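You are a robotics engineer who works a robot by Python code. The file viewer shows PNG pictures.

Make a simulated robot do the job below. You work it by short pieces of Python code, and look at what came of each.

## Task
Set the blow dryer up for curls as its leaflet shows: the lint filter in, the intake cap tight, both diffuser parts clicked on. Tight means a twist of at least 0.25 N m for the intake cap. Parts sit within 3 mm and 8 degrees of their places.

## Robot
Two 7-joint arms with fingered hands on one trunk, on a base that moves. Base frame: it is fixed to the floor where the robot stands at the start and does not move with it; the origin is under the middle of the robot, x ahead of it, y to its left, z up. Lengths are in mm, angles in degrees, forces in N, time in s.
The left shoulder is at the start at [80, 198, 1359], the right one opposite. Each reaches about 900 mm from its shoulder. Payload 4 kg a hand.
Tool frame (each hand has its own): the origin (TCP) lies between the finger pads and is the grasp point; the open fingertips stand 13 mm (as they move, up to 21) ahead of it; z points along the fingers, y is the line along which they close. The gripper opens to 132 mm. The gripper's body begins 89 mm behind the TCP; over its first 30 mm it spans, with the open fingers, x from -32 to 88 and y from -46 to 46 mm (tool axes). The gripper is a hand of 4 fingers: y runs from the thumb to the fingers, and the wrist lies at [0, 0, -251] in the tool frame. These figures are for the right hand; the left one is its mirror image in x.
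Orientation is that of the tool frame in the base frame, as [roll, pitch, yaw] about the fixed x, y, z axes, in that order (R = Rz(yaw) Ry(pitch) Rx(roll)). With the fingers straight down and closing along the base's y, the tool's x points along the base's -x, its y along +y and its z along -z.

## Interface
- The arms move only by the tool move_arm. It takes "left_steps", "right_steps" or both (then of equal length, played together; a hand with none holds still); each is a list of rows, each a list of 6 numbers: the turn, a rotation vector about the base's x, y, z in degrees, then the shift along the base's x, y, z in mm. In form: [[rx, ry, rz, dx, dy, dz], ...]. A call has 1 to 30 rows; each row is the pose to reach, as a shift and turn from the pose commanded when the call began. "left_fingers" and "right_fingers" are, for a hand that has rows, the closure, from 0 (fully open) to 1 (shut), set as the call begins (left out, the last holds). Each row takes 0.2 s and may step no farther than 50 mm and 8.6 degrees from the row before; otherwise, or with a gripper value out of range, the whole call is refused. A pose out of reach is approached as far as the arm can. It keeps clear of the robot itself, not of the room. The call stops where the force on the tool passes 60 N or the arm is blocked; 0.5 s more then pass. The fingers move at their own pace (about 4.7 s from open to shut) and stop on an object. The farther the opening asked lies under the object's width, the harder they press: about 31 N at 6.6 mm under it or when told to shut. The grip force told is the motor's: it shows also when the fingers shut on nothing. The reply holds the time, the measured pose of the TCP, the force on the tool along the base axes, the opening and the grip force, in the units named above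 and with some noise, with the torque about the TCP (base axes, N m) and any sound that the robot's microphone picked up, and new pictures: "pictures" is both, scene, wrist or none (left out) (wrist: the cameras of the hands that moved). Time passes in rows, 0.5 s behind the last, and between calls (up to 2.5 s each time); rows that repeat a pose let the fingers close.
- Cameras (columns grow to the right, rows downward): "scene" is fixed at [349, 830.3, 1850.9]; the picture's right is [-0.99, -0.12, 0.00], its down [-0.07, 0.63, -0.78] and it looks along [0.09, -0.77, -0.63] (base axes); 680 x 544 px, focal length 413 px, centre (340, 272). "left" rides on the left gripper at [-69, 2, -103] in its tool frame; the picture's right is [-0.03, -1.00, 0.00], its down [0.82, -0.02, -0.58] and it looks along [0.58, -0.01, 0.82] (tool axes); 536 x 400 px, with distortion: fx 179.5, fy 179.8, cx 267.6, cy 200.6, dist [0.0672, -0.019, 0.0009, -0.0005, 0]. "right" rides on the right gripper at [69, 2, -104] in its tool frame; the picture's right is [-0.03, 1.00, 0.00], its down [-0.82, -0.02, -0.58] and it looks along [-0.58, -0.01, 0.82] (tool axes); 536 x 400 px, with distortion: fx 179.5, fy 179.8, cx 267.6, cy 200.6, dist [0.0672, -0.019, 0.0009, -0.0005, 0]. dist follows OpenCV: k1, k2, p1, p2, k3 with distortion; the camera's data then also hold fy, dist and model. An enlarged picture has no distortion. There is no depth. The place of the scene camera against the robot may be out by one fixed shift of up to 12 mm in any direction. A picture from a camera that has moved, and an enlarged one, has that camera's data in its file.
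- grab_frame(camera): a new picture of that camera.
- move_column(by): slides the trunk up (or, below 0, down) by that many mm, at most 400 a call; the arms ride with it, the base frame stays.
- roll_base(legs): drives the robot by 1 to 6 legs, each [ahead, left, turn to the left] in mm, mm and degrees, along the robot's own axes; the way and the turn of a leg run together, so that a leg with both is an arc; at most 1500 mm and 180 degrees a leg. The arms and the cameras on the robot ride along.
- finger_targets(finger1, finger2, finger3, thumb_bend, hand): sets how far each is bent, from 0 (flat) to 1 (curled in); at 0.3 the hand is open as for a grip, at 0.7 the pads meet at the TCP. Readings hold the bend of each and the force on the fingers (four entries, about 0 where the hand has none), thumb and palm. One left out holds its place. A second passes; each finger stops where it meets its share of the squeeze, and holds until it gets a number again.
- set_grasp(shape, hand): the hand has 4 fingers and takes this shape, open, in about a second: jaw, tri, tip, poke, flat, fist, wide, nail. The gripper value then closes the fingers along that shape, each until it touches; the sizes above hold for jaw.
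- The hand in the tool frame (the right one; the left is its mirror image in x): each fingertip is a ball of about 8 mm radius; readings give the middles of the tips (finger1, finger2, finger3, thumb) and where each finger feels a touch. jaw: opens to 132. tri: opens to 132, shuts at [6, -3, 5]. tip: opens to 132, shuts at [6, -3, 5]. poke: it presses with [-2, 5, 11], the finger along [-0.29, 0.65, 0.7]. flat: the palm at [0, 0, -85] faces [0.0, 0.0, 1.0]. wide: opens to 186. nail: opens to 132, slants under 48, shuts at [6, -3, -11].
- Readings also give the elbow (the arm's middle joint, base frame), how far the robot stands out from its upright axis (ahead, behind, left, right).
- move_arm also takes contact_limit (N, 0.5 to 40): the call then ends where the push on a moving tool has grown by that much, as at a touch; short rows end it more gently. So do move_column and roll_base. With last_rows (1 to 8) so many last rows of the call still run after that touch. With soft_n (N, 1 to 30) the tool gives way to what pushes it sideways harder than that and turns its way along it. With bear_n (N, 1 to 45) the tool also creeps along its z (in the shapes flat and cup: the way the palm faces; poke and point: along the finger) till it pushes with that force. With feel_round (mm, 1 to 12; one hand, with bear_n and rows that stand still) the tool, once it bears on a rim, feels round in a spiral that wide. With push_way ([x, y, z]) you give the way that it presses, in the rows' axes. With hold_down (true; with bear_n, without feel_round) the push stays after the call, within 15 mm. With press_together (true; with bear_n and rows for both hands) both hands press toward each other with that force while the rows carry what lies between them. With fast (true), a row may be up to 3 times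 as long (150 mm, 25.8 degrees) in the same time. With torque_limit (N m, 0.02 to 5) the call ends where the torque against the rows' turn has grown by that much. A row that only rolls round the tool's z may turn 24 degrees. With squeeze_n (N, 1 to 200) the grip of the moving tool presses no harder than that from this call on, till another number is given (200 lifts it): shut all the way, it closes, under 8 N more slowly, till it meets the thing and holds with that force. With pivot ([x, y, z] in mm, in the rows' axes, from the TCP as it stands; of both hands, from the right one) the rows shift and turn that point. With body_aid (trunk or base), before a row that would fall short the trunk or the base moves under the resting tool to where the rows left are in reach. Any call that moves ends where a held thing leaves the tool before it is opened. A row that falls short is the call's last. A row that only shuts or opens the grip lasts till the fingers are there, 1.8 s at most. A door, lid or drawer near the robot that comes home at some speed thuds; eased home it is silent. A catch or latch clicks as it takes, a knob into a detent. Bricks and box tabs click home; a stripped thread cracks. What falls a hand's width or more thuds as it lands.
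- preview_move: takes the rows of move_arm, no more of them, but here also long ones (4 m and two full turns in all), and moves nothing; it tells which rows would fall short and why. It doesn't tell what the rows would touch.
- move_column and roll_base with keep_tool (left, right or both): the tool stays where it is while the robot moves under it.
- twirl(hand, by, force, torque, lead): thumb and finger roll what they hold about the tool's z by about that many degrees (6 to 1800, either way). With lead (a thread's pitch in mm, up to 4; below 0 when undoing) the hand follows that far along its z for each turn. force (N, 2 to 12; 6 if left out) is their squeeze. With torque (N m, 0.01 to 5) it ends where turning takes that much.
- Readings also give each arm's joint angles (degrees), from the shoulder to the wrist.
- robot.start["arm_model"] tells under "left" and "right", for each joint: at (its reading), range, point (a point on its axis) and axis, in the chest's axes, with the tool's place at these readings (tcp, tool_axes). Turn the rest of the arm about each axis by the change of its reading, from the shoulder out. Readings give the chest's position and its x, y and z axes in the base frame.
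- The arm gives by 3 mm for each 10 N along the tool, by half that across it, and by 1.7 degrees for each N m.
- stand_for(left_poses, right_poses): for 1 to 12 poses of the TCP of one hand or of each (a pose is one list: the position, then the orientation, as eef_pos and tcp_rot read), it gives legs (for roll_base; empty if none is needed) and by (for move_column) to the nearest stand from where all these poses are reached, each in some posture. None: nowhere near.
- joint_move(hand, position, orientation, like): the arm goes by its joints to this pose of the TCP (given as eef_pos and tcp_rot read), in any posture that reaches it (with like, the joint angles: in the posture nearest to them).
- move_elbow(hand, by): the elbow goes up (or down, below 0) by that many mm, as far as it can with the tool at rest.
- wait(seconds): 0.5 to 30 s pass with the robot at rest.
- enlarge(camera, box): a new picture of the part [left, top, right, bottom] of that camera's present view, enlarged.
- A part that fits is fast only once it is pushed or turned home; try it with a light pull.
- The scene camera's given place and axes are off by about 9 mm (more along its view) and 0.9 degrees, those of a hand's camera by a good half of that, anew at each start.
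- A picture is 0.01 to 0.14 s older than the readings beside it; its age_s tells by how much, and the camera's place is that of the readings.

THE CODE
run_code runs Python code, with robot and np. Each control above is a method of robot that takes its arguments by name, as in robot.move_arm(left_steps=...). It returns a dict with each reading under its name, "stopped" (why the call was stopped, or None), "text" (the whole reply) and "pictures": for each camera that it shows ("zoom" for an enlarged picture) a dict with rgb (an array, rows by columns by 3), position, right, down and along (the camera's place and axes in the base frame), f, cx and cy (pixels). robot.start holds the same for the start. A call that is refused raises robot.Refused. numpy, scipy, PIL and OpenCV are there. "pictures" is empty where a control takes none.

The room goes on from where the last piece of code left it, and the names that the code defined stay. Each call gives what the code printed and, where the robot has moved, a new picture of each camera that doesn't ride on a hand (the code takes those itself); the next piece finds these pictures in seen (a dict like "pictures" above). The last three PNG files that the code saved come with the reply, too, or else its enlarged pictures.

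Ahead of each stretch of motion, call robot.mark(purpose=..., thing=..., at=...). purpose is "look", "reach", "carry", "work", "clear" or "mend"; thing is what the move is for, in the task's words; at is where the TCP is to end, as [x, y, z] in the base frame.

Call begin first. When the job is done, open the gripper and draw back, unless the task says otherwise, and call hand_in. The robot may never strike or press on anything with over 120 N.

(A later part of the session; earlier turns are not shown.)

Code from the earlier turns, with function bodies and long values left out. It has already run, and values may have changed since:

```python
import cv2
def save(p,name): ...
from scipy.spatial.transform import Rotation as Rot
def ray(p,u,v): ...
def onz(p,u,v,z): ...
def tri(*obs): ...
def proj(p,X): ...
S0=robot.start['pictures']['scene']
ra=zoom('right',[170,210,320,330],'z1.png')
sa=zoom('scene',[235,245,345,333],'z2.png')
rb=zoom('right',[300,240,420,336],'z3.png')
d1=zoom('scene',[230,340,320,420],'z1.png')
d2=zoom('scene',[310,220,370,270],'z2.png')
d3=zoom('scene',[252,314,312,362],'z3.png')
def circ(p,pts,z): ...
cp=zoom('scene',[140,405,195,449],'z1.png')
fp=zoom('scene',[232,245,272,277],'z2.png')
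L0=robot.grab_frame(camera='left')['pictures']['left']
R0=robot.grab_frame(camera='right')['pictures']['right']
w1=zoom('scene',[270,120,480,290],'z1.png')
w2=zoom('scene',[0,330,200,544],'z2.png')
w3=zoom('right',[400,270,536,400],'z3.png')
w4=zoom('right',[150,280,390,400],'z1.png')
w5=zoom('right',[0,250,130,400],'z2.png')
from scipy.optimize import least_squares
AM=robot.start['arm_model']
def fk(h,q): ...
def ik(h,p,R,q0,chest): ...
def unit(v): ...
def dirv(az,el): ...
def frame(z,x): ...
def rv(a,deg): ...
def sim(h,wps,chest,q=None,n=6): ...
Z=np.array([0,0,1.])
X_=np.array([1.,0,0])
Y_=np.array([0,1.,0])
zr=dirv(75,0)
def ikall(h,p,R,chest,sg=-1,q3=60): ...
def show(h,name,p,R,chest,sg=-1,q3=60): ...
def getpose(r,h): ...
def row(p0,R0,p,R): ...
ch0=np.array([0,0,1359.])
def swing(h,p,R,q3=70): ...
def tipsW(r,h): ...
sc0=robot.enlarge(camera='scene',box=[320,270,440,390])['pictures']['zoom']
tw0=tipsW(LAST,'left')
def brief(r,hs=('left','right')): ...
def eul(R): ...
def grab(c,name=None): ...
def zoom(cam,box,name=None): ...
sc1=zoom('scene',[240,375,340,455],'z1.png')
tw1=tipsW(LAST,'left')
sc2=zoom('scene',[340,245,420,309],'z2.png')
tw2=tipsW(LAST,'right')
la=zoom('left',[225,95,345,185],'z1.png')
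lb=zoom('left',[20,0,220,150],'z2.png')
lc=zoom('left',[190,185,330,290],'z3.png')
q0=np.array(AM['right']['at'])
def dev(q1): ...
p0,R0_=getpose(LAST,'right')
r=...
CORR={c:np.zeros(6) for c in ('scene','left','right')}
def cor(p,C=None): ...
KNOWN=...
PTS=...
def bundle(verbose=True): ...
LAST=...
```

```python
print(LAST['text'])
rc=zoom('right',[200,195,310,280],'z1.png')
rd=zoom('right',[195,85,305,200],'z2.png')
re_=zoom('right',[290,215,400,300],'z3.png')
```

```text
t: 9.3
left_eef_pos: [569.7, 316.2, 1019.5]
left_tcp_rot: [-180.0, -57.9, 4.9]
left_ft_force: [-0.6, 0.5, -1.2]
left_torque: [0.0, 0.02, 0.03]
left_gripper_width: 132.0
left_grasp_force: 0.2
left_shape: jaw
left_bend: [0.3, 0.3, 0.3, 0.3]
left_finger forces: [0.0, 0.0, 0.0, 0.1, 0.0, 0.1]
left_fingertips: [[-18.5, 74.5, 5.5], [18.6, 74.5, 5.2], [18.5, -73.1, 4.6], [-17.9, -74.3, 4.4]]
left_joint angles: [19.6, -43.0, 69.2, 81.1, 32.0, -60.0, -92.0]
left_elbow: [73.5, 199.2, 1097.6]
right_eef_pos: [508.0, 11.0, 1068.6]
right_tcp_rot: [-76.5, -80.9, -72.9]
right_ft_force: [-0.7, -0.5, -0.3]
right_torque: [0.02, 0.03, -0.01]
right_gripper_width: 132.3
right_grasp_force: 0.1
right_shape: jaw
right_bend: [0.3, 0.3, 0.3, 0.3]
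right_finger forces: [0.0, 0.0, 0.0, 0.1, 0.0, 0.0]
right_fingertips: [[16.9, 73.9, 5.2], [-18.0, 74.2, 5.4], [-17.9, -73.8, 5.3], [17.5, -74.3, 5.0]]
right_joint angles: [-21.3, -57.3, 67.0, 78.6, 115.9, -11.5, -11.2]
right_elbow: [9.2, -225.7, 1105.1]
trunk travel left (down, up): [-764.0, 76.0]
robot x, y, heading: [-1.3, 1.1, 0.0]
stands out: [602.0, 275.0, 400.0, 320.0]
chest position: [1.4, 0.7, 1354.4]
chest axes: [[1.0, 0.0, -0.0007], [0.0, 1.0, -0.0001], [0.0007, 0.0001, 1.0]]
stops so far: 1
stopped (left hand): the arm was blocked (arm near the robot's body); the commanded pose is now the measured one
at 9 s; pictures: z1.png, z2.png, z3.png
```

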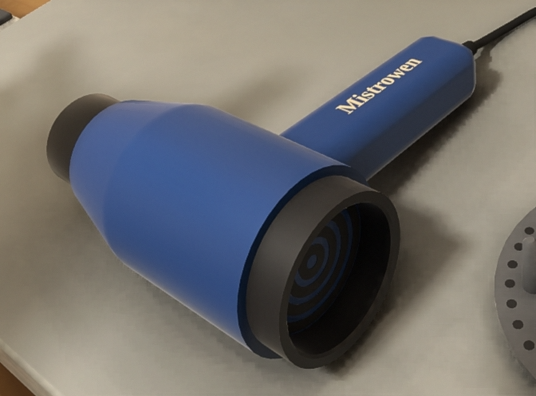

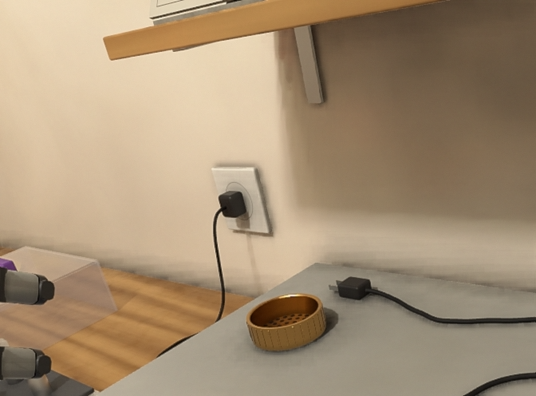

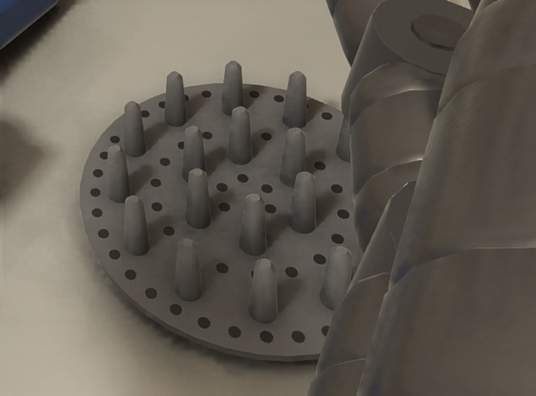

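```python
PTS['s1'].append((rd,211,168));PTS['s2'].append((rd,253,168));PTS['s4'].append((rd,267,234));PTS['tcorner'].append((rd,317,263));PTS['shelf'].append((rd,103,38));PTS['shelfu'].append((rd,110,60));PTS['mis'].append((rc,419,61))
PTS['cap']=[(cp,328.5,260),(la,160,140),(rd,284,311)]
PTS['cordroot']=[(d1,48,184),(rc,477,45)]
PTS['M']=[(d1,262,188),(rc,341,110)]
B=bundle()
# generic surface-of-revolution fit: points on circles, silhouette points on cylinders
def circ_res(p,u,v,c,a,r):
    q=cor(p);e1=unit(np.cross(a,[0.3,0.5,0.81]));e2=np.cross(a,e1);t=np.linspace(0,2*np.pi,721)
    P=c+r*(np.outer(np.cos(t),e1)+np.outer(np.sin(t),e2));uv=proj(q,P).astype(np.float32)
    return cv2.pointPolygonTest(uv,(float(u),float(v)),True)*np.linalg.norm(c-q['position'])/q['f']
def cyl_res(p,u,v,c,a,r):
    o,d=ray(cor(p),u,v);n=unit(np.cross(d,a));return abs((c-o)@n)-r
def lsq(f,x0,h=0.05):
    x0=np.array(x0,float)
    def J(x):
        return np.array([(f(x+h*e)-f(x-h*e))/(2*h) for e in np.eye(len(x))]).T
    return least_squares(f,x0,jac=J,loss='soft_l1',max_nfev=40)
def fd(x):
    c=x[:3];a=dirv(x[3],x[4]);rn,ri,rb_,rz,sb,sd,sz,st,rt=x[5:];r=[]
    for u,v in [(399,225),(378,192),(330,212),(290,275),(280,330),(305,368),(350,343),(385,290)]: r.append(circ_res(rc,u,v,c,a,rn))
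    for u,v in [(390,230),(365,202),(335,217),(297,277),(287,325),(312,354),(350,330),(380,282)]: r.append(circ_res(rc,u,v,c,a,ri))
    for u,v in [(340,165),(300,183),(255,243),(238,305),(252,350)]: r.append(circ_res(rc,u,v,c+a*sb,a,rb_))
    for u,v in [(361,235),(350,280),(320,322),(295,334)]: r.append(circ_res(rc,u,v,c+a*sd,a,ri))
    for u,v in [(200,106),(280,136),(130,266),(220,328)]: r.append(cyl_res(rc,u,v,c,a,rb_))
    for u,v in [(400,87),(440,75),(500,93),(538,140)]: r.append(circ_res(d1,u,v,c,a,rn))
    for u,v in [(385,105),(425,97),(490,117),(535,170)]: r.append(circ_res(d1,u,v,c+a*sb,a,rb_))
    for u,v in [(340,175),(365,130),(520,225),(485,315)]: r.append(cyl_res(d1,u,v,c,a,rb_))
    for u,v in [(265,442),(290,478),(335,492),(365,480)]: r.append(circ_res(d1,u,v,c+a*sz,a,rz))
    for u,v in [(47,150),(60,113),(95,94)]: r.append(circ_res(rc,u,v,c+a*sz,a,rz))
    for u,v in [(452,120),(450,60),(447,156),(430,50)]: r.append(circ_res(lb,u,v,c+a*sz,a,rz))
    for u,v in [(400,151)]: r.append(cyl_res(lb,u,v,c,a,rz))
    for u,v in [(40,153),(140,170)]: r.append(cyl_res(lb,u,v,c,a,rb_))
    for u,v in [(280,375),(320,353),(380,378),(409,420)]: r.append(circ_res(d1,u,v,c+a*st,a,rt))
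    for u,v in [(302,20),(325,110),(357,160)]: r.append(circ_res(lb,u,v,c+a*st,a,rt))
    return np.array(r)
s=lsq(fd,[585,75,890,80,0,35,30,39,23,16,16,170,145,28]);print(s.x,s.fun)
DX=s.x.copy()
pr,Rr=getpose(LAST,'right');pl,Rl=getpose(LAST,'left')
r=robot.preview_move(right_steps=[row(pr,Rr,[470,-40,1060],frame(zr,Z)),row(pr,Rr,[380,-100,1000],frame(-Z,Y_))],left_steps=[row(pl,Rl,[605,318,985],frame(dirv(0,-48),Z))]*2);print(r['text'])
```

```text
scene [-13.17, 10.83, 6.28, -0.15, -0.02, 0.2]
left [-3.06, 1.2, 2.54, 0.14, -0.08, 0.04]
right [0.44, -0.68, 3.58, 0.07, -0.44, -0.25]
known 1.3; known 1.1; known 1.5; known 0.5; known 1.4; known 1.0; known 0.8; rack1 [ 650.5 -125.2  857.2] [1.2, 0.6]
rack2 [ 706.4 -133.2  858. ] [0.6, 0.3]
rack3 [ 620.3 -329.   856.9] [0.2, 0.2]
filt [ 843.2 -383.5  866.9] [0.2, 0.1]
s1 [1067.   562.   963.5] [1.1, 0.7, 0.4, 1.3]
s2 [1051.   478.3  963.4] [2.5, 1.1, 0.2, 0.7]
s3 [1066.2  561.6  879.2] [2.5, 0.4, 0.5]
s4 [1041.9  474.5  882.3] [0.9, 0.2, 0.6]
tcorner [1034.7  402.   849.6] [1.9, 1.1, 2.5]
shelf [ 841.5  430.2 1130.5] [0.6, 0.5, 2.1]
shelfu [ 843.9  430.3 1114.7] [0.3, 0.1, 0.2]
btn [141.7 124.8 253.2] [2.4, 3.6, 4.3]
mis [715.3 123.3 886.9] [0.8, 0.5, 0.8]
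cap [864.8 323.8 875.3] [0.1, 0.3, 1.1]
cordroot [763.5 116.8 862.9] [0.7, 1.3]
M [660.1 134.4 896.3] [0.4, 0.6]
[583.9  90.2 888.   81.    0.4  34.   29.   38.2  21.8  14.9  14.  161.7 133.2  26.3] [ 0.1  0.7  0.7  0.5  0.2 -0.8  0.3  0.4  0.5 -0.  -0.1  0.1 -1.  -0.5  1.   1.   0.3  0.3 -0.1 -0.7 -0.7  1.  -0.1 -0.7 -0.  -3.2 -0.8  0.3  0.4 -1.3 -1.3
 -1.1  1.1 -0.8 -0.4 -0.2  1.5  2.2  1.2 -2.3 -1.  -0.1 -1.3 -0.2  2.  -1.2 -0.8  0.5  0.7  0.3  0.6 -0.6 -0.3 -0.2  0.1 -1.6  0.5  2.   0.2 -0.8 -0.2  0.1]
every row is in reach
left fingertips at the last pose, as now bent (base frame): [[595.0, 243.0, 969.0], [622.0, 243.0, 993.0], [622.0, 391.0, 994.0], [595.0, 391.0, 970.0]]
right fingertips at the last pose, as now bent (base frame): [[454.0, -82.0, 995.0], [454.0, -118.0, 995.0], [306.0, -118.0, 995.0], [306.0, -82.0, 995.0]]
at 9 s; pictures: scene
```

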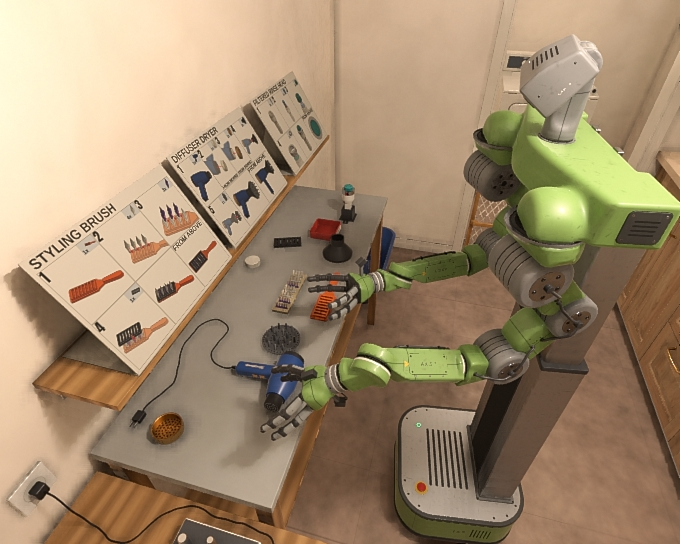

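```python
import warnings;warnings.filterwarnings('ignore')
from scipy.interpolate import PchipInterpolator
from scipy.spatial.transform import Slerp
ZT=850
def pose(h): return getpose(LAST,h)
def mkpath(h,wps,vm,va):
    p0,R0=pose(h);P=[p0]+[np.array(w[0],float) for w in wps];Rs=[R0]
    for w in wps: Rs.append(Rs[-1] if w[1] is None else w[1])
    d=[max(np.linalg.norm(P[i+1]-P[i])/vm,np.degrees(Rot.from_matrix(Rs[i+1]@Rs[i].T).magnitude())/va,1e-3) for i in range(len(wps))]
    T=np.r_[0,np.cumsum(d)];fp_=PchipInterpolator(T/T[-1],np.array(P));fr=Slerp(T/T[-1],Rot.from_matrix(np.array(Rs)))
    return T[-1],lambda s:row(p0,R0,fp_(min(s,1)),fr(min(s,1)).as_matrix())
def prof(n):
    v=np.minimum(1,np.minimum(np.arange(1,n+1),np.arange(n,0,-1))/3.);return np.cumsum(v)/v.sum()
def rows_for(left=None,right=None,vm=35,va=7.5,nmin=1):
    ps={h:mkpath(h,w,vm,va) for h,w in (('left',left),('right',right)) if w}
    n=max(nmin,int(np.ceil(max(t for t,_ in ps.values()))))
    while True:
        out={h:[f(s) for s in prof(n)] for h,(t,f) in ps.items()};ok=True
        for rs in out.values():
            A=np.vstack([np.zeros(6),rs]);R=Rot.from_rotvec(np.radians(A[:,:3]))
            if np.linalg.norm(np.diff(A[:,3:],axis=0),axis=1).max()>min(49,vm*1.3) or np.degrees((R[1:]*R[:-1].inv()).magnitude()).max()>min(8.5,va*1.13): ok=False
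        if ok: break
        n+=1
    return {h+'_steps':[[float(x) for x in r] for r in rs] for h,rs in out.items()}
def cl(w): return float(np.clip(1-w/132,0,1))
def go(left=None,right=None,lw=None,rw=None,vm=35,va=7.5,nmin=1,hold=0,check=True,**kw):
    global LAST
    a=rows_for(left,right,vm,va,nmin)
    for k in a: a[k]+= [a[k][-1]]*hold
    n=len(list(a.values())[0]);assert n<=30,n
    if check:
        t=robot.preview_move(**a)['text']
        if 'every row is in reach' not in t: raise RuntimeError(t)
    if lw is not None: a['left_fingers']=cl(lw)
    if rw is not None: a['right_fingers']=cl(rw)
    LAST=robot.move_arm(**a,**kw);print('rows',n);brief(LAST,[h for h,w in (('left',left),('right',right)) if w]);return LAST
def mv(**kw):
    global LAST
    LAST=robot.move_arm(**kw);brief(LAST,[h for h in ('left','right') if h+'_steps' in kw]);return LAST
def mark(p,t,at): robot.mark(purpose=p,thing=t,at=[float(x) for x in at])
mark('reach','intake cap',[600,320,990])
go(left=[([600,320,990],frame(dirv(0,-46),Z))],right=[([460,-50,1060],frame(dirv(65,0),Z))],lw=108,rw=108)
if not LAST['stopped']:
    mark('reach','intake cap',[780,320,990])
    LAST=robot.roll_base(legs=[[180,0,0]]);brief(LAST);print(LAST['robot x, y, heading'],LAST['chest position'])
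L2=grab('left','z1.png');R2=grab('right','z2.png')
```

```text
rows 7
t 11.0 stopped stopped in row 1 (left hand): the arm was blocked (upper arm on the robot's body); the commanded pose is now the measured one {}
  left [570.3, 315.6, 1018.5] [-179.8, -58.0, 4.8] F [0.0, -0.5, 0.2] T [0.02, -0.01, -0.01] w 132.0 g 0.1
     q [19.6, -43.7, 70.5, 80.0, 32.0, -59.2, -92.5] ff [0.0, 0.1, 0.0, 0.0, 0.0, 0.0] tips [[-18.5, 74.5, 5.5], [18.6, 74.5, 5.2], [18.5, -73.1, 4.6], [-17.9, -74.3, 4.4]]
  right [508.9, 12.8, 1067.5] [-76.2, -80.8, -73.2] F [0.2, 0.8, -0.6] T [0.01, 0.0, 0.0] w 132.3 g 0.1
     q [-21.3, -56.2, 65.1, 79.8, 113.8, -11.1, -9.2] ff [0.0, 0.0, 0.0, 0.0, 0.1, 0.0] tips [[16.9, 73.9, 5.2], [-18.0, 74.2, 5.4], [-17.9, -73.8, 5.3], [17.5, -74.3, 5.0]]
  extra {"left joints allow a turn about the tool's z of": [80.0, 0.0], "right joints allow a turn about the tool's z of": [210.0, -230.0], 'the left upper arm leant on something, up to 96 N': '', 'hardest press of base, trunk or arm so far': '89 N', 'stops so far': 2, 'stopped in row 1 (left hand)': "the arm was blocked (upper arm on the robot's body); the commanded pose is now the measured one"}
at 11 s; hardest press of base, trunk or arm so far: 89 N; pictures: scene, z1.png, z2.png
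```

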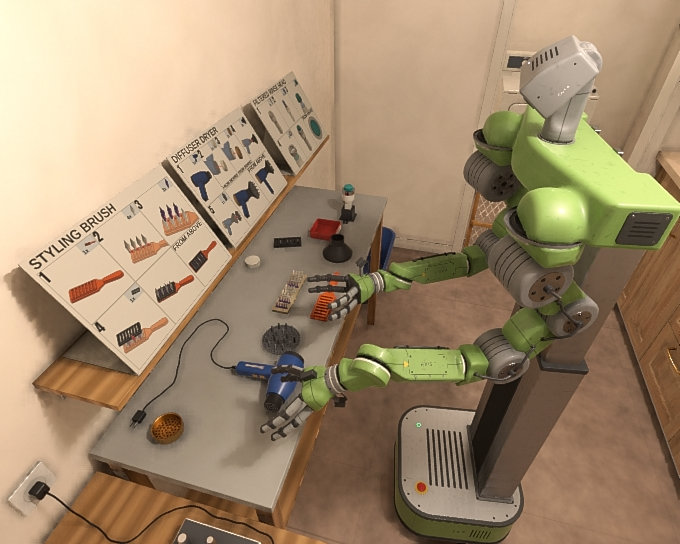

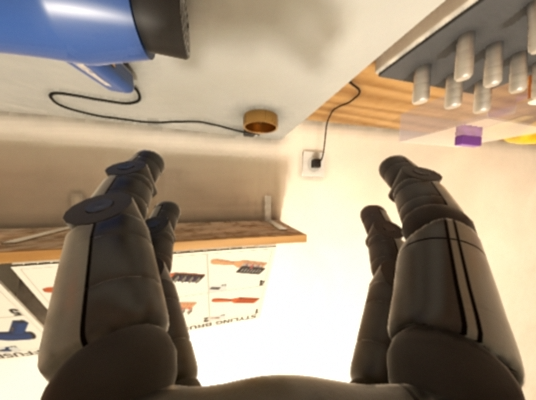

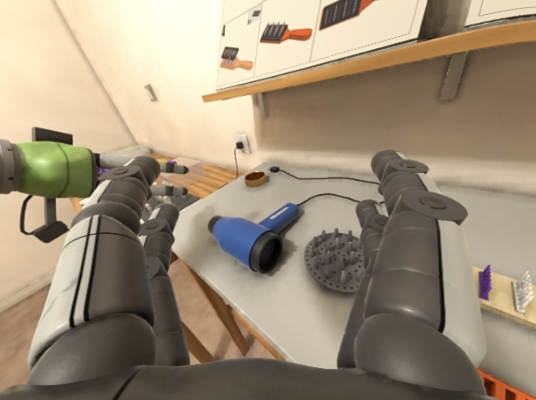

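```python
print(LAST['text'][-700:])
t1=zoom('scene',[450,200,680,420],'z1.png')
c=np.array(LAST['chest position'])
for h in ('left','right'):
    pts=fk(h,LAST[h+'_joint angles'])[2]+c;print(pts,proj(cor(t1),pts))
print('column foot',onz(cor(L0),263,189,250),onz(cor(L0),314,189,250))
print(onz(cor(S0),480,497,250),onz(cor(S0),516,501,250))
```

```text
t_joint angles: [-21.3, -56.2, 65.1, 79.8, 113.8, -11.1, -9.2]
right_elbow: [7.9, -224.9, 1101.5]
left joints allow a turn about the tool's z of: [80.0, 0.0]
right joints allow a turn about the tool's z of: [210.0, -230.0]
the left upper arm leant on something, up to 96 N
trunk travel left (down, up): [-762.0, 78.0]
robot x, y, heading: [-1.3, 1.1, 0.0]
stands out: [602.0, 275.0, 400.0, 320.0]
chest position: [1.6, 0.1, 1354.5]
chest axes: [[1.0, 0.0, -0.0007], [0.0, 1.0, -0.0002], [0.0007, 0.0002, 1.0]]
hardest press of base, trunk or arm so far: 89 N
stops so far: 2
stopped in row 1 (left hand): the arm was blocked (upper arm on the robot's body); the commanded pose is now the measured one
[[  80.4  197.8 1454.7]
 [  80.5  197.8 1354.7]
 [ -28.7  158.8 1233.2]
 [  73.   195.  1099.6]
 [ 170.9  229.9 1093.4]
 [ 358.   296.5 1153.5]
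 [ 417.3  301.7 1116.6]] [[ 349.3   57.5]
 [ 307.7  170.1]
 [ 388.7  261.9]
 [ 235.2  386.4]
 [ 128.8  411.9]
 [ -80.2  410.7]
 [-152.2  436.6]]
[[  80.4 -197.3 1454.8]
 [  80.5 -197.3 1354.7]
 [ -49.5 -248.  1261.2]
 [   8.1 -225.7 1100.9]
 [  98.3 -190.5 1062.7]
 [ 291.5 -115.2 1058.2]
 [ 351.9  -79.9 1060.8]] [[ 241.2 -157.7]
 [ 217.7  -64.1]
 [ 308.5   -2.5]
 [ 226.5  120.1]
 [ 148.8  157.3]
 [ -10.   188.2]
 [ -61.8  202. ]]
column foot [-80.2 140.7 250. ] [ -74.  -137.4  250. ]
[-66.9 133.8 250. ] [-194.1  133.3  250. ]
at 11 s; hardest press of base, trunk or arm so far: 89 N; pictures: z1.png
```

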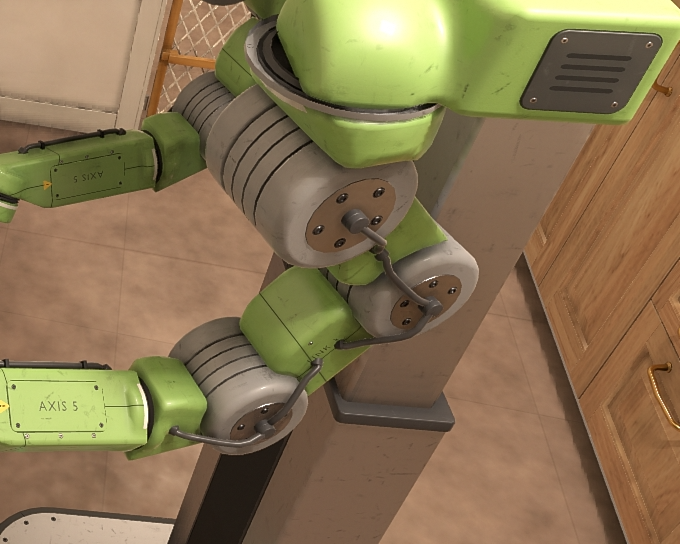

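```python
def trunk(h,q):
    # rough clearance of the joint-3 housing from the column (0 = the touch seen)
    pts=fk(h,q)[2];c=pts[2][:2].copy();c[1]=abs(c[1]);a=np.radians(q[0]);e1=np.array([np.cos(a),np.sin(a)]);e2=np.array([-e1[1],e1[0]])
    g=np.linspace(-1,1,21);P=np.array([c+60*u*e1+65*v*e2 for u in g for v in g])
    d=np.maximum(P[:,0]+91,0);e=np.maximum(P[:,1]-125,0)
    return round(float(np.hypot(d,e).min()),1)
print([trunk(h,LAST[h+'_joint angles']) for h in ('left','right')],[trunk(h,AM[h]['at']) for h in ('left','right')])
pl,Rl=pose('left');tg=np.array([655,315,980.]);Rt=frame(dirv(8,-46),Z);e=np.array(row(pl,Rl,tg,Rt))
mark('mend','intake cap',tg)
rows=[list(e*s+np.array([0,0,0,0,-8*np.sin(np.pi*s),0])) for s in (0.3,0.58,0.8,0.94,1)]
print(robot.preview_move(left_steps=rows)['text'][:200])
mv(left_steps=rows,left_fingers=cl(108));print([trunk(h,LAST[h+'_joint angles']) for h in ('left','right')],LAST['right_joint angles'])
```

```text
[8.6, 64.3] [47.6, 22.6]
every row is in reach
left fingertips at the last pose, as now bent (base frame): [[655.0, 240.0, 962.0], [681.0, 243.0, 987.0], [661.0, 390.0, 987.0], [635.0, 386.0, 962.0]]
t 12.4 stopped None {}
  left [654.7, 314.9, 978.9] [179.7, -43.9, 8.3] F [0.3, 0.0, -1.2] T [0.03, 0.0, -0.01] w 103.2 g 0.1
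     q [13.1, -16.1, 67.6, 53.6, 24.0, -72.1, -75.3] ff [0.1, 0.0, 0.0, 0.0, 0.0, 0.0] tips [[-17.3, 60.9, 5.3], [18.0, 60.7, 5.4], [17.0, -61.3, 5.0], [-18.6, -62.4, 4.5]]
  extra {"left joints allow a turn about the tool's z of": [100.0, -250.0], 'the left upper arm leant on something, up to 27 N': '', 'hardest press of base, trunk or arm so far': '89 N', 'stops so far': 2}
[75.5, 64.5] [-21.4, -56.9, 66.1, 79.3, 115.2, -11.2, -10.6]
at 12 s; hardest press of base, trunk or arm so far: 89 N; pictures: scene
```

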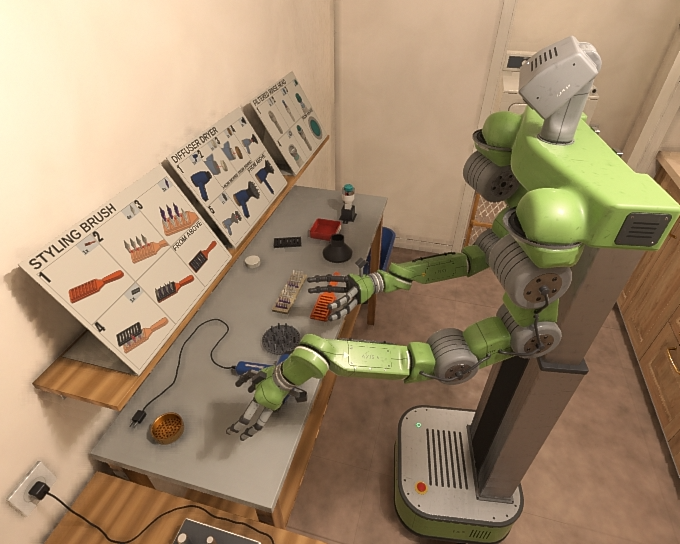

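```python
def ik3(h,p,R,q0,chest,q3):
    m=AM[h];lo,hi=np.array(m['range']).T;q0=np.clip(q0,lo+.1,hi-.1)
    def f(q):
        P,Rq,_=fk(h,q)
        return np.r_[P+chest-p,300*Rot.from_matrix(Rq@R.T).as_rotvec(),0.005*(q-q0),0.1*(q[2]-q3)]
    s=least_squares(f,q0,bounds=(lo,hi));return s.x,np.linalg.norm(s.fun[:6])
def simrows(h,rows,q3=80):
    p0,R0=pose(h);q=np.array(LAST[h+'_joint angles']);c=np.array(LAST['chest position']);m=1e9
    for r in rows[::-2][::-1]:
        q,e=ik3(h,p0+np.array(r[3:]),Rot.from_rotvec(np.radians(r[:3])).as_matrix()@R0,q,c,q3);m=min(m,trunk(h,q))
    return m,q.round(0),round(e,1)
_go=go
def go(left=None,right=None,vm=35,va=7.5,nmin=1,**kw):
    a=rows_for(left,right,vm,va,nmin)
    for k,rows in a.items():
        m,q,e=simrows(k.split('_')[0],rows);print(k,'trunk',m,q,e)
        assert m>20,'near trunk'
    return _go(left,right,vm=vm,va=va,nmin=nmin,**kw)
L3=zoom('left',[200,130,340,240])
mark('reach','intake cap',[505,10,1060])
go(right=[([505,10,1060],frame(dirv(56,0),Z))],rw=112)
if not LAST['stopped']:
    mark('reach','intake cap',[785,315,980])
    LAST=robot.roll_base(legs=[[130,0,0]]);brief(LAST);print(LAST['robot x, y, heading'],LAST['chest position'])
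L2=grab('left','z1.png');R2=grab('right','z2.png');save(L3,'z3.png')
```

```text
right_steps trunk 5.5 [  1. -51.  80.  57. 111. -67.  13.] 0.0
Traceback (most recent call last):
  File "code31", line 22, in <module>
    go(right=[([505,10,1060],frame(dirv(56,0),Z))],rw=112)
    ~~^^^^^^^^^^^^^^^^^^^^^^^^^^^^^^^^^^^^^^^^^^^^^^^^^^^^
  File "code31", line 18, in go
    assert m>20,'near trunk'
           ^^^^
AssertionError: near trunk
at 12 s; hardest press of base, trunk or arm so far: 89 N; pictures: 079_zoom.png
```

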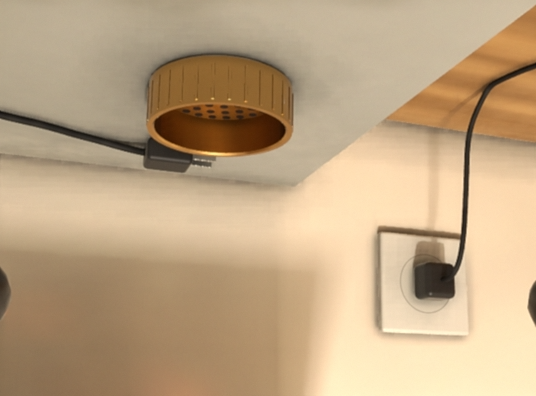

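```python
def chk(h,name,p,R,chest,q3=75,q7=None):
    q,e=ikall(h,p,R,chest)
    if q7 is not None: q[6]=q7
    q,e=ik3(h,np.array(p,float),R,q,chest,q3);pts=fk(h,q)[2]+chest
    print(f'{h} {name:10s} err {e:4.1f} trunk {trunk(h,q):5.1f}',q.round(0),'elb',pts[3].round(0),'wr',pts[5].round(0));return q
ch=np.array([110,0,1355.])
Rcap=frame(dirv(0,-48),Z)
chk('left','cap',[865,322,880],Rcap,ch)
chk('left','ho',[665,10,1050],rv(Z,-17)@rv(X_,-90)@Rcap,ch)
chk('right','ho',[665,10,1050],frame(dirv(73,0),Z),ch)
chk('right','wait',[655,-50,1050],frame(dirv(68,0),Z),ch)
ax=dirv(81,0);Rd=frame(dirv(-9,-62),ax)
chk('left','dryer',[592,150,888],Rd,ch)
for a in (0,15,30):
    Rup=rv(Z,a)@rv(dirv(-9,0),-90)@Rd
    for P in ([600,150,960],[640,100,960]):
        chk('left','up%d'%a,P,Rup,ch)
    chk('left','flip%d'%a,P,rv(Rup[:,2],180)@Rup,ch)
chk('right','down',[520,-30,865],frame(-Z,Y_),ch)
chk('right','filter',[843,-383,880],frame(dirv(-8,-40),Z),ch)
chk('right','ins',[620,120,1030],frame(dirv(45,-40),Z),ch)
chk('right','screw',[620,120,1020],frame(-Z,-X_),ch)
chk('right','cone',[526,-490,915],frame(-Z,Y_),ch)
chk('right','plate',[646,-10,865],frame(-Z,Y_),ch)
chk('right','plate on',[620,120,1130],frame(-Z,Y_),ch)
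```

```text
left cap        err  0.2 trunk 190.3 [  14.   24.   48.    2.   27.  -40. -104.] elb [ 421.  254. 1185.] wr [ 697.  322. 1067.]
left ho         err  0.0 trunk  40.7 [  6. -27.  75.  36. 117. -85. -72.] elb [ 261.  205. 1120.] wr [ 559.  238. 1050.]
right ho         err  0.0 trunk  63.3 [  5. -18.  75.  24. 120. -93.  19.] elb [ 297. -206. 1134.] wr [ 592. -230. 1050.]
right wait       err  0.0 trunk  52.6 [ 13. -24.  75.  32. 121. -97.  22.] elb [ 270. -216. 1123.] wr [ 561. -283. 1050.]
left dryer      err  0.0 trunk  24.5 [ -6. -49.  75.  71.  25. -82.  20.] elb [ 170.  200. 1110.] wr [ 475.  168. 1110.]
left up0        err  0.0 trunk  89.2 [  30.  -12.   71.    2.  128. -124.   14.] elb [ 300.  262. 1137.] wr [518. 388. 960.]
left up0        err  0.0 trunk 103.8 [  21.   -7.   67.    2.  126. -112.    8.] elb [ 322.  248. 1136.] wr [558. 338. 960.]
left flip0      err  0.0 trunk 103.9 [  21.   -7.   67.    2.  126. -112. -172.] elb [ 322.  248. 1136.] wr [558. 338. 960.]
left up15       err  0.0 trunk  32.3 [  31.  -33.   75.   25.  124. -105.   10.] elb [ 230.  222. 1113.] wr [459. 358. 960.]
left up15       err  0.0 trunk  44.0 [ 20. -29.  75.  20. 123. -92.   3.] elb [ 251.  220. 1117.] wr [499. 308. 960.]
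left flip15     err  0.1 trunk  48.2 [  20.  -27.   63.   35.  122.  -91. -172.] elb [ 238.  215. 1091.] wr [499. 308. 960.]
left up30       err  0.0 trunk   0.0 [ 28. -48.  75.  41. 122. -84.   0.] elb [ 173.  189. 1109.] wr [410. 315. 960.]
left up30       err  0.0 trunk   6.5 [ 14. -44.  75.  37. 123. -68.  -8.] elb [ 190.  198. 1109.] wr [450. 265. 960.]
left flip30     err  0.8 trunk  47.2 [  15.  -27.   31.   77.  113.  -66. -172.] elb [ 163.  191. 1041.] wr [450. 265. 961.]
right down       err  0.0 trunk  76.4 [ -27.  -29.   75.   51.   40. -119.   67.] elb [ 246. -169. 1118.] wr [ 520.  -30. 1116.]
right filter     err  0.1 trunk 164.4 [ 19.  14.  56.   2.  28. -28.  71.] elb [ 388. -266. 1169.] wr [ 652. -356. 1042.]
right ins        err  0.0 trunk  85.8 [-32. -33.  75.  69.  32. -74.  97.] elb [ 231. -172. 1114.] wr [ 484.  -16. 1192.]
right screw      err  0.0 trunk 137.5 [ -36.   23.   74.    2.   43. -123.  -11.] elb [ 373.  -62. 1258.] wr [ 620.  120. 1271.]
right cone       err  0.0 trunk  87.7 [  41.  -10.   75.   34.   43. -123.    2.] elb [ 294. -289. 1152.] wr [ 526. -490. 1166.]
right plate      err  0.0 trunk 116.1 [-22.   9.  71.   2.  30. -98.  52.] elb [ 371. -123. 1195.] wr [ 646.  -10. 1116.]
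right plate on   err  0.0 trunk 155.8 [ -36.   32.   75.    5.   60. -147.   96.] elb [ 382.  -55. 1298.] wr [ 620.  120. 1381.]
at 12 s; hardest press of base, trunk or arm so far: 89 N; pictures: none, as the robot has not moved
```

```python
mark('reach','intake cap',[540,-45,1050])
go(right=[([540,-45,1050],frame(dirv(68,0),Z))],rw=112)
if not LAST['stopped']:
    mark('reach','intake cap',[775,315,980])
    LAST=robot.roll_base(legs=[[120,0,0]]);brief(LAST);print(LAST['robot x, y, heading'],LAST['chest position'])
L2=grab('left','z1.png');R2=grab('right','z2.png')
def zoomat(cam,P,half,name=None):
    p=grab(cam);u,v=proj(cor(p),P)[0];H,W=p['rgb'].shape[:2];hy=half*H/W
    u=np.clip(u,half,W-half);v=np.clip(v,hy,H-hy)
    return zoom(cam,[u-half,v-hy,u+half,v+hy],name)
L4=zoomat('left',[865,323,865],70,'z3.png')
```

```text
right_steps trunk 11.0 [ 13. -27.  80.  29. 121. -97.  21.] 0.0
Traceback (most recent call last):
  File "code33", line 3, in <module>
    go(right=[([540,-45,1050],frame(dirv(68,0),Z))],rw=112)
    ~~^^^^^^^^^^^^^^^^^^^^^^^^^^^^^^^^^^^^^^^^^^^^^^^^^^^^^
  File "code31", line 18, in go
    assert m>20,'near trunk'
           ^^^^
AssertionError: near trunk
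at 12 s; hardest press of base, trunk or arm so far: 89 N; pictures: none, as the robot has not moved
```

```python
def zoomat(cam,P,half,name=None):
    p=grab(cam);u,v=proj(cor(p),P)[0];H,W=p['rgb'].shape[:2];hy=half*H/W
    u=np.clip(u,half,W-half);v=np.clip(v,hy,H-hy)
    return zoom(cam,[u-half,v-hy,u+half,v+hy],name)
def wristpath(h,p,R,n=4,start=None):
    p0,R0=start or pose(h);w0=p0-251*R0[:,2];w1=np.array(p,float)-251*R[:,2];fr=Slerp([0,1],Rot.from_matrix([R0,R]));o=[]
    for s in np.linspace(0,1,n+1)[1:]:
        Rs=fr(s).as_matrix();o.append((w0+(w1-w0)*s+251*Rs[:,2],Rs))
    return o
mark('reach','intake cap',[540,-45,1050])
go(right=wristpath('right',[540,-45,1050],frame(dirv(68,0),Z)),rw=112)
if not LAST['stopped']:
    mark('reach','intake cap',[775,315,980])
    LAST=robot.roll_base(legs=[[120,0,0]]);brief(LAST);print(LAST['robot x, y, heading'],LAST['chest position'])
L2=grab('left','z1.png');R2=grab('right','z2.png')
L4=zoomat('left',[865,323,865],70,'z3.png')
```

```text
right_steps trunk 16.7 [ 13. -27.  80.  29. 121. -97.  21.] 0.0
Traceback (most recent call last):
  File "code34", line 12, in <module>
    go(right=wristpath('right',[540,-45,1050],frame(dirv(68,0),Z)),rw=112)
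    ~~^^^^^^^^^^^^^^^^^^^^^^^^^^^^^^^^^^^^^^^^^^^^^^^^^^^^^^^^^^^^^^^^^^^^
  File "code31", line 18, in go
    assert m>20,'near trunk'
           ^^^^
AssertionError: near trunk
at 12 s; hardest press of base, trunk or arm so far: 89 N; pictures: none, as the robot has not moved
```

```python
mark('reach','intake cap',[548,-35,1050])
go(right=[([566,17,1058],frame(dirv(46,0),Z)),([548,-35,1050],frame(dirv(68,0),Z))],rw=112)
if not LAST['stopped']:
    mark('reach','intake cap',[775,315,980])
    LAST=robot.roll_base(legs=[[120,0,0]]);brief(LAST);print(LAST['robot x, y, heading'],LAST['chest position'])
L2=grab('left','z1.png');R2=grab('right','z2.png')
L4=zoomat('left',[865,323,865],70,'z3.png')
```

```text
right_steps trunk 24.9 [ 11. -26.  80.  27. 120. -95.  20.] 0.0
rows 7
t 14.3 stopped None {}
  right [545.9, -33.0, 1049.6] [101.2, -89.6, 147.0] F [-0.2, -0.7, -0.5] T [-0.05, 0.03, 0.03] w 110.6 g 0.1
     q [10.8, -24.9, 72.1, 37.9, 119.4, -94.6, 23.1] ff [0.0, 0.1, 0.1, 0.0, 0.0, 0.0] tips [[18.8, 64.0, 4.9], [-17.8, 64.4, 4.8], [-18.3, -64.4, 5.4], [17.8, -64.4, 5.0]]
  extra {"right joints allow a turn about the tool's z of": [160.0, -210.0], 'hardest press of base, trunk or arm so far': '89 N', 'stops so far': 2}
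t 16.2 stopped None {}
  left [778.5, 313.1, 978.5] [179.8, -44.0, 8.2] F [0.4, -0.1, -0.1] T [0.01, -0.01, 0.02] w 106.7 g 0.1
     q [13.0, -16.5, 67.8, 53.9, 24.0, -72.1, -75.3] ff [0.1, 0.1, 0.1, 0.0, 0.0, 0.0] tips [[-17.8, 62.0, 5.5], [17.7, 62.2, 4.9], [18.5, -62.1, 4.3], [-18.6, -62.4, 4.5]]
  right [668.3, -35.3, 1049.3] [84.5, -89.9, 163.3] F [-0.2, -0.4, 0.9] T [0.0, -0.01, 0.05] w 111.1 g 0.1
     q [10.8, -25.3, 72.2, 38.2, 119.4, -94.4, 23.0] ff [0.0, 0.0, 0.0, 0.1, 0.1, 0.0] tips [[18.8, 64.0, 4.9], [-17.8, 64.4, 4.8], [-18.3, -64.4, 5.4], [17.8, -64.4, 5.0]]
  extra {'hardest press of base, trunk or arm so far': '89 N', 'stops so far': 2}
[119.0, 1.3, -0.1] [125.7, 0.4, 1352.4]
at 16 s; hardest press of base, trunk or arm so far: 89 N; pictures: scene, z1.png, z2.png, z3.png
```

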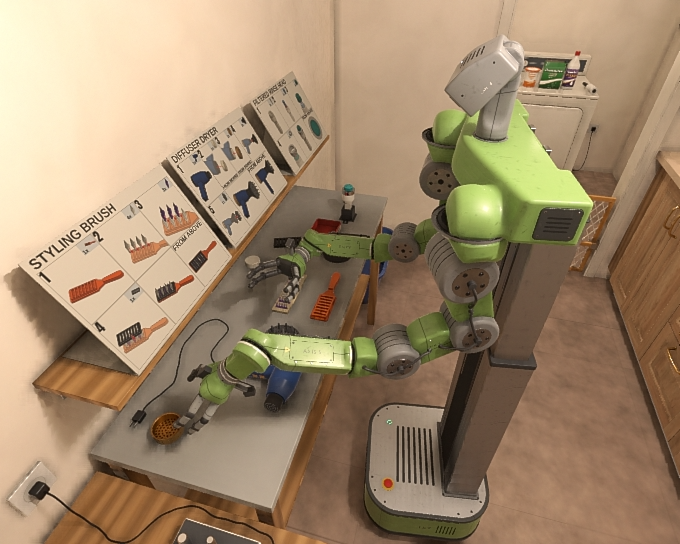

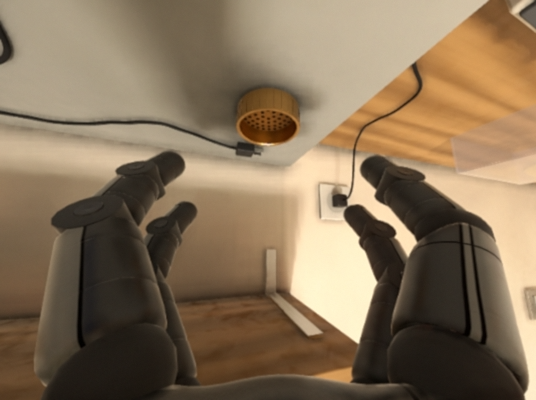

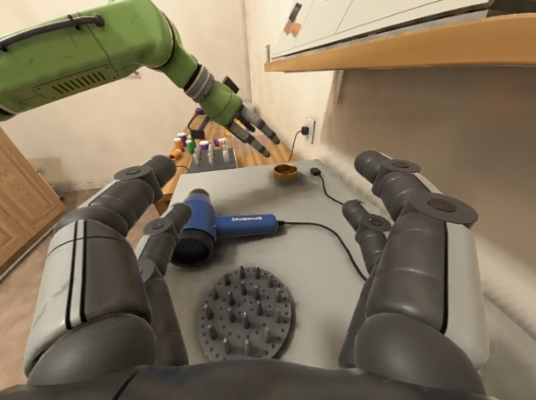

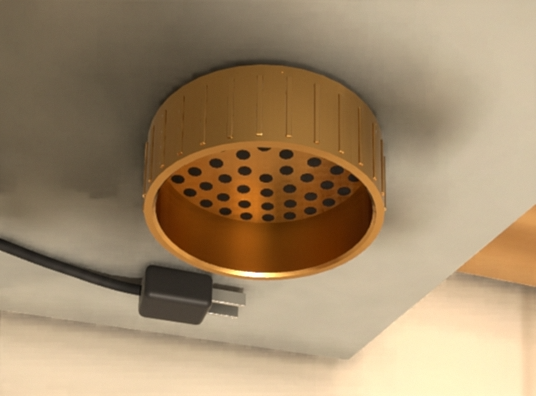

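```python
ra2=zoom('right',[235,110,335,190],'z1.png');twl=tipsW(LAST,'left');print(proj(cor(ra2),twl))
rb2=zoom('right',[160,180,300,284],'z2.png')
rc2=zoom('right',[180,258,320,364],'z3.png')
```

```text
[[181.  217.6]
 [227.1 154.4]
 [109.9  95.8]
 [ 70.6 150.4]]
at 16 s; hardest press of base, trunk or arm so far: 89 N; pictures: z1.png, z2.png, z3.png
```

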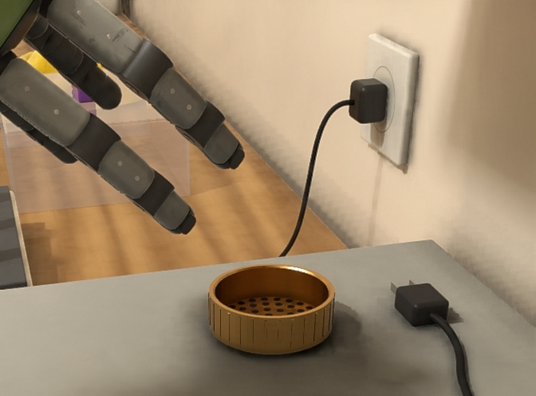

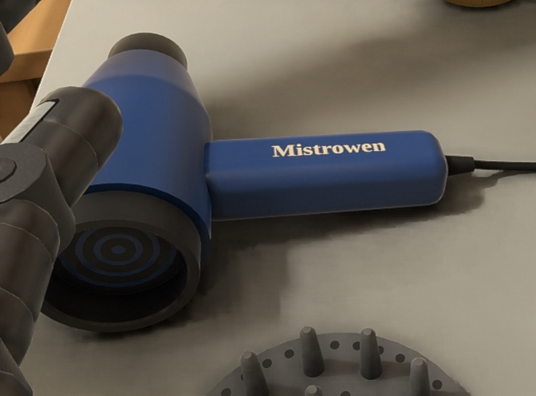

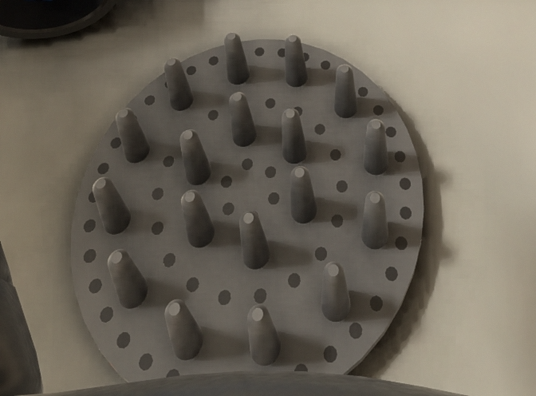

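```python
def circ_ray(o,d,c,a,r):
    P=o+d*((c-o)@a)/(d@a);w=P-c;n=np.linalg.norm(w);u=w/n;t=np.cross(a,u);return (n-r)*abs(u@unit(np.cross(d,t)))
CIRC=dict(captop=dict(x=[865,323,872,38],obs=[(cp,[(133,315),(175,200),(270,120),(390,90),(490,125),(524,205),(485,315),(390,398),(270,430),(170,395)]),
   (L4,[(144,207),(175,160),(262,140),(345,160),(384,210),(350,259),(268,279),(180,256)]),
   (L3,[(146,126),(218,105),(293,131),(222,156)]),(la,[(83,137),(160,112),(237,140),(162,166)]),
   (ra2,[(208,291),(270,265),(335,290),(272,316)])]),
  plate=dict(x=[646,-10,860,60],obs=[(rc2,[(70,250),(105,135),(180,60),(270,39),(370,78),(423,200),(400,315),(110,364)]),
   (re_,[(79,195),(110,125),(215,83),(320,102),(120,295),(200,345),(285,357)]),
   (d3,[(111,310),(300,451),(500,372),(549,255),(480,150),(345,122),(190,172)])]))
PTS['tcorner']+=[(L4,349,360),(L3,297,186),(ra2,431,240)]
PTS['s1']+=[(L3,468,336),(ra2,369,35)];PTS['s2']+=[(L3,381,332),(ra2,414,56)];PTS['s4']+=[(L3,380,233),(ra2,401,167)]
PTS['M'].append((rb2,273,152));PTS['mis'].append((rb2,385,148));PTS['cordroot'].append((rb2,475,165))
PTS['rings']=[(rc,312,261),(rb2,120,249)]
KNOWN+=[(ra2,179,218,twl[0]),(ra2,228,153,twl[1]),(ra2,108,95,twl[2])]
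def camray(p,u,v):
    o,d=ray(p,u,v);M=np.c_[p['right'],p['down'],p['along']];return p['cam'],o,M,M.T@d,p['f']
def bundle(verbose=True):
    names=list(PTS);X0=np.array([tri(*[(cor(p),u,v) for p,u,v in PTS[n]])[0] for n in names])
    KR=[(camray(p,u,v),P) for p,u,v,P in KNOWN];PR={n:[camray(*o) for o in PTS[n]] for n in names}
    CR={n:[camray(p,u,v) for p,l in c['obs'] for u,v in l] for n,c in CIRC.items()};nP=18+3*len(names)
    def f(x,rep=False):
        C={c:x[6*i:6*i+6] for i,c in enumerate(('scene','left','right'))};X=x[18:nP].reshape(-1,3);Y=x[nP:].reshape(-1,4);r=[]
        RC={c:Rot.from_rotvec(np.radians(C[c][3:])).as_matrix() for c in C}
        r+=list(C['scene']/np.array([9,9,12,.6,.6,.6]))
        for c in ('left','right'): r+=list(C[c]/np.array([3,3,4,.35,.35,.35]))
        def od(k): c,o,M,d,ff=k;return o+M@C[c][:3],M@RC[c]@d
        def sig(k,D,s0): return np.hypot(s0,D*np.hypot(1.5/k[4],0 if k[0]=='scene' else 0.001))
        def res(k,P,s0):
            o,d=od(k);w=P-o;e=w-d*(w@d);return e/sig(k,np.linalg.norm(w),s0),np.linalg.norm(e)
        for k,P in KR:
            e,m=res(k,P,1.0);r+=list(e)
            if rep: print('known',round(m,1),end='; ')
        for n,P in zip(names,X):
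            ms=[]
            for k in PR[n]:
                e,m=res(k,P,0.5);r+=list(e);ms.append(round(float(m),1))
            if rep: print(n,P,ms)
        for n,y in zip(CIRC,Y):
            ms=[]
            for k in CR[n]:
                o,d=od(k);P=o+d*(y[2]-o[2])/d[2];w=P-y[:3];nn=np.hypot(w[0],w[1]);u=w/nn;e=(nn-y[3])*abs(d[2])/np.hypot(d[2],d@u)
                r.append(e/sig(k,np.linalg.norm(y[:3]-o),0.6));ms.append(e)
            if rep: print(n,y,np.array(ms))
        return np.array(r)
    s=least_squares(f,np.r_[CORR['scene'],CORR['left'],CORR['right'],X0.ravel(),np.ravel([c['x'] for c in CIRC.values()])],loss='soft_l1',max_nfev=25)
    for i,c in enumerate(('scene','left','right')): CORR[c]=s.x[6*i:6*i+6];print(c,[round(float(v),2) for v in CORR[c]])
    for n,y in zip(CIRC,s.x[nP:].reshape(-1,4)): CIRC[n]['x']=y
    if verbose: f(s.x,True)
    return dict(zip(names,s.x[18:nP].reshape(-1,3)))
B=bundle()
for z in (848,850,852): print(z,circ(cor(L4),[(150,128),(190,80),(262,65),(330,77),(372,115)],z))
```

```text
scene [-16.57, 10.3, 7.3, -0.21, 0.16, 0.18]
left [-0.54, 1.32, 5.62, 0.26, -0.26, -0.29]
right [-0.19, -2.51, 7.29, -0.06, -0.43, -0.15]
known 1.0; known 0.8; known 1.6; known 0.7; known 1.2; known 1.8; known 1.1; known 1.2; known 0.2; known 0.9; rack1 [ 649.7 -126.3  855.1] [1.1, 0.6]
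rack2 [ 705.6 -134.3  856. ] [0.6, 0.3]
rack3 [ 618.7 -328.8  855.5] [0.2, 0.1]
filt [ 841.4 -383.8  865.2] [0.1, 0.1]
s1 [1066.8  560.2  962.2] [1.9, 1.0, 0.8, 1.8, 1.9, 1.0]
s2 [1052.2  476.8  962.5] [2.8, 2.1, 1.0, 1.9, 1.5, 1.1]
s3 [1066.6  560.1  877.8] [1.8, 0.3, 0.5]
s4 [1051.2  476.   880. ] [3.7, 0.8, 4.5, 1.4, 1.6]
tcorner [1034.1  400.3  850.5] [3.3, 1.1, 2.2, 0.7, 0.7, 0.4]
shelf [ 842.2  430.  1129. ] [1.2, 1.8, 2.4]
shelfu [ 844.6  430.4 1113.3] [1.4, 1.0, 0.7]
btn [141.7 125.3 251.1] [1.6, 4.8, 2.4]
mis [714.3 124.7 888.6] [0.5, 1.5, 0.6, 0.4]
cap [863.8 323.9 875.9] [0.1, 0.2, 0.6]
cordroot [761.8 118.4 865.1] [0.9, 2.0, 0.4]
M [660.  134.9 897. ] [0.3, 0.5, 0.6]
rings [587.  106.9 889.4] [0.2, 0.2]
captop [863.4 323.2 877.   37.9] [ 0.1  0.1  0.  -0.4 -0.2 -0.   0.   0.1 -0.1 -0.2  0.2  0.3  0.1  0.1  0.1 -0.3 -0.1 -0.3  1.4 -2.1 -0.8  0.4 -0.1  0.3  1.4 -0.   0.4 -0.2  0.5 -1.9]
plate [643.4  -5.2 862.4  60. ] [ 0.  -0.2  1.   0.2  0.2 -0.6  0.8 -0.3 -0.1 -0.2 -0.2 -0.5  1.6  1.4  0.1  0.3 -0.3 -1.3 -0.5  0.6 -0.4  0. ]
848 (array([870. , 323.7]), np.float64(77.8), array([ 0. ,  0.2, -0.5,  0.5, -0.2]))
850 (array([867.4, 323.4]), np.float64(76.8), array([ 0. ,  0.2, -0.5,  0.5, -0.2]))
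852 (array([864.7, 323. ]), np.float64(75.8), array([ 0. ,  0.2, -0.5,  0.5, -0.2]))
at 16 s; hardest press of base, trunk or arm so far: 89 N; pictures: none, as the robot has not moved
```

```python
Rcap=frame(dirv(2,-48),Z);C=np.array([864,323.2,864.5]);T=C-Rcap@np.array([-18,0,5])
mark('reach','intake cap',T)
go(left=[(T+[-12,0,25],Rcap),(T,Rcap)],lw=94,vm=25)
L5=grab('left','z1.png');ra3=zoomat('right',C,40,'z2.png');print(tipsW(LAST,'left'));s3=zoomat('scene',C,45,'z3.png')
```

```text
left_steps trunk 70.4 [  13.   20.   53.    2.   24.  -40. -100.] 0.1
rows 7
t 18.0 stopped None {}
  left [873.8, 322.0, 879.7] [179.6, -41.9, 2.0] F [-0.4, -0.5, -0.5] T [-0.01, 0.03, -0.02] w 92.2 g 0.1
     q [13.7, 19.0, 37.2, 28.8, 25.2, -51.5, -93.5] ff [0.1, 0.0, 0.0, 0.1, 0.0, 0.0] tips [[-17.5, 54.4, 5.6], [17.4, 54.2, 5.4], [17.9, -55.7, 5.3], [-18.0, -54.0, 4.5]]
  extra {"left joints allow a turn about the tool's z of": [80.0, -270.0], 'hardest press of base, trunk or arm so far': '89 N', 'stops so far': 2}
[[866.2 267.3 864.1]
 [892.  268.4 887.6]
 [889.  378.2 887.4]
 [861.8 375.6 864. ]]
at 18 s; hardest press of base, trunk or arm so far: 89 N; pictures: scene, z1.png, z2.png, z3.png
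```

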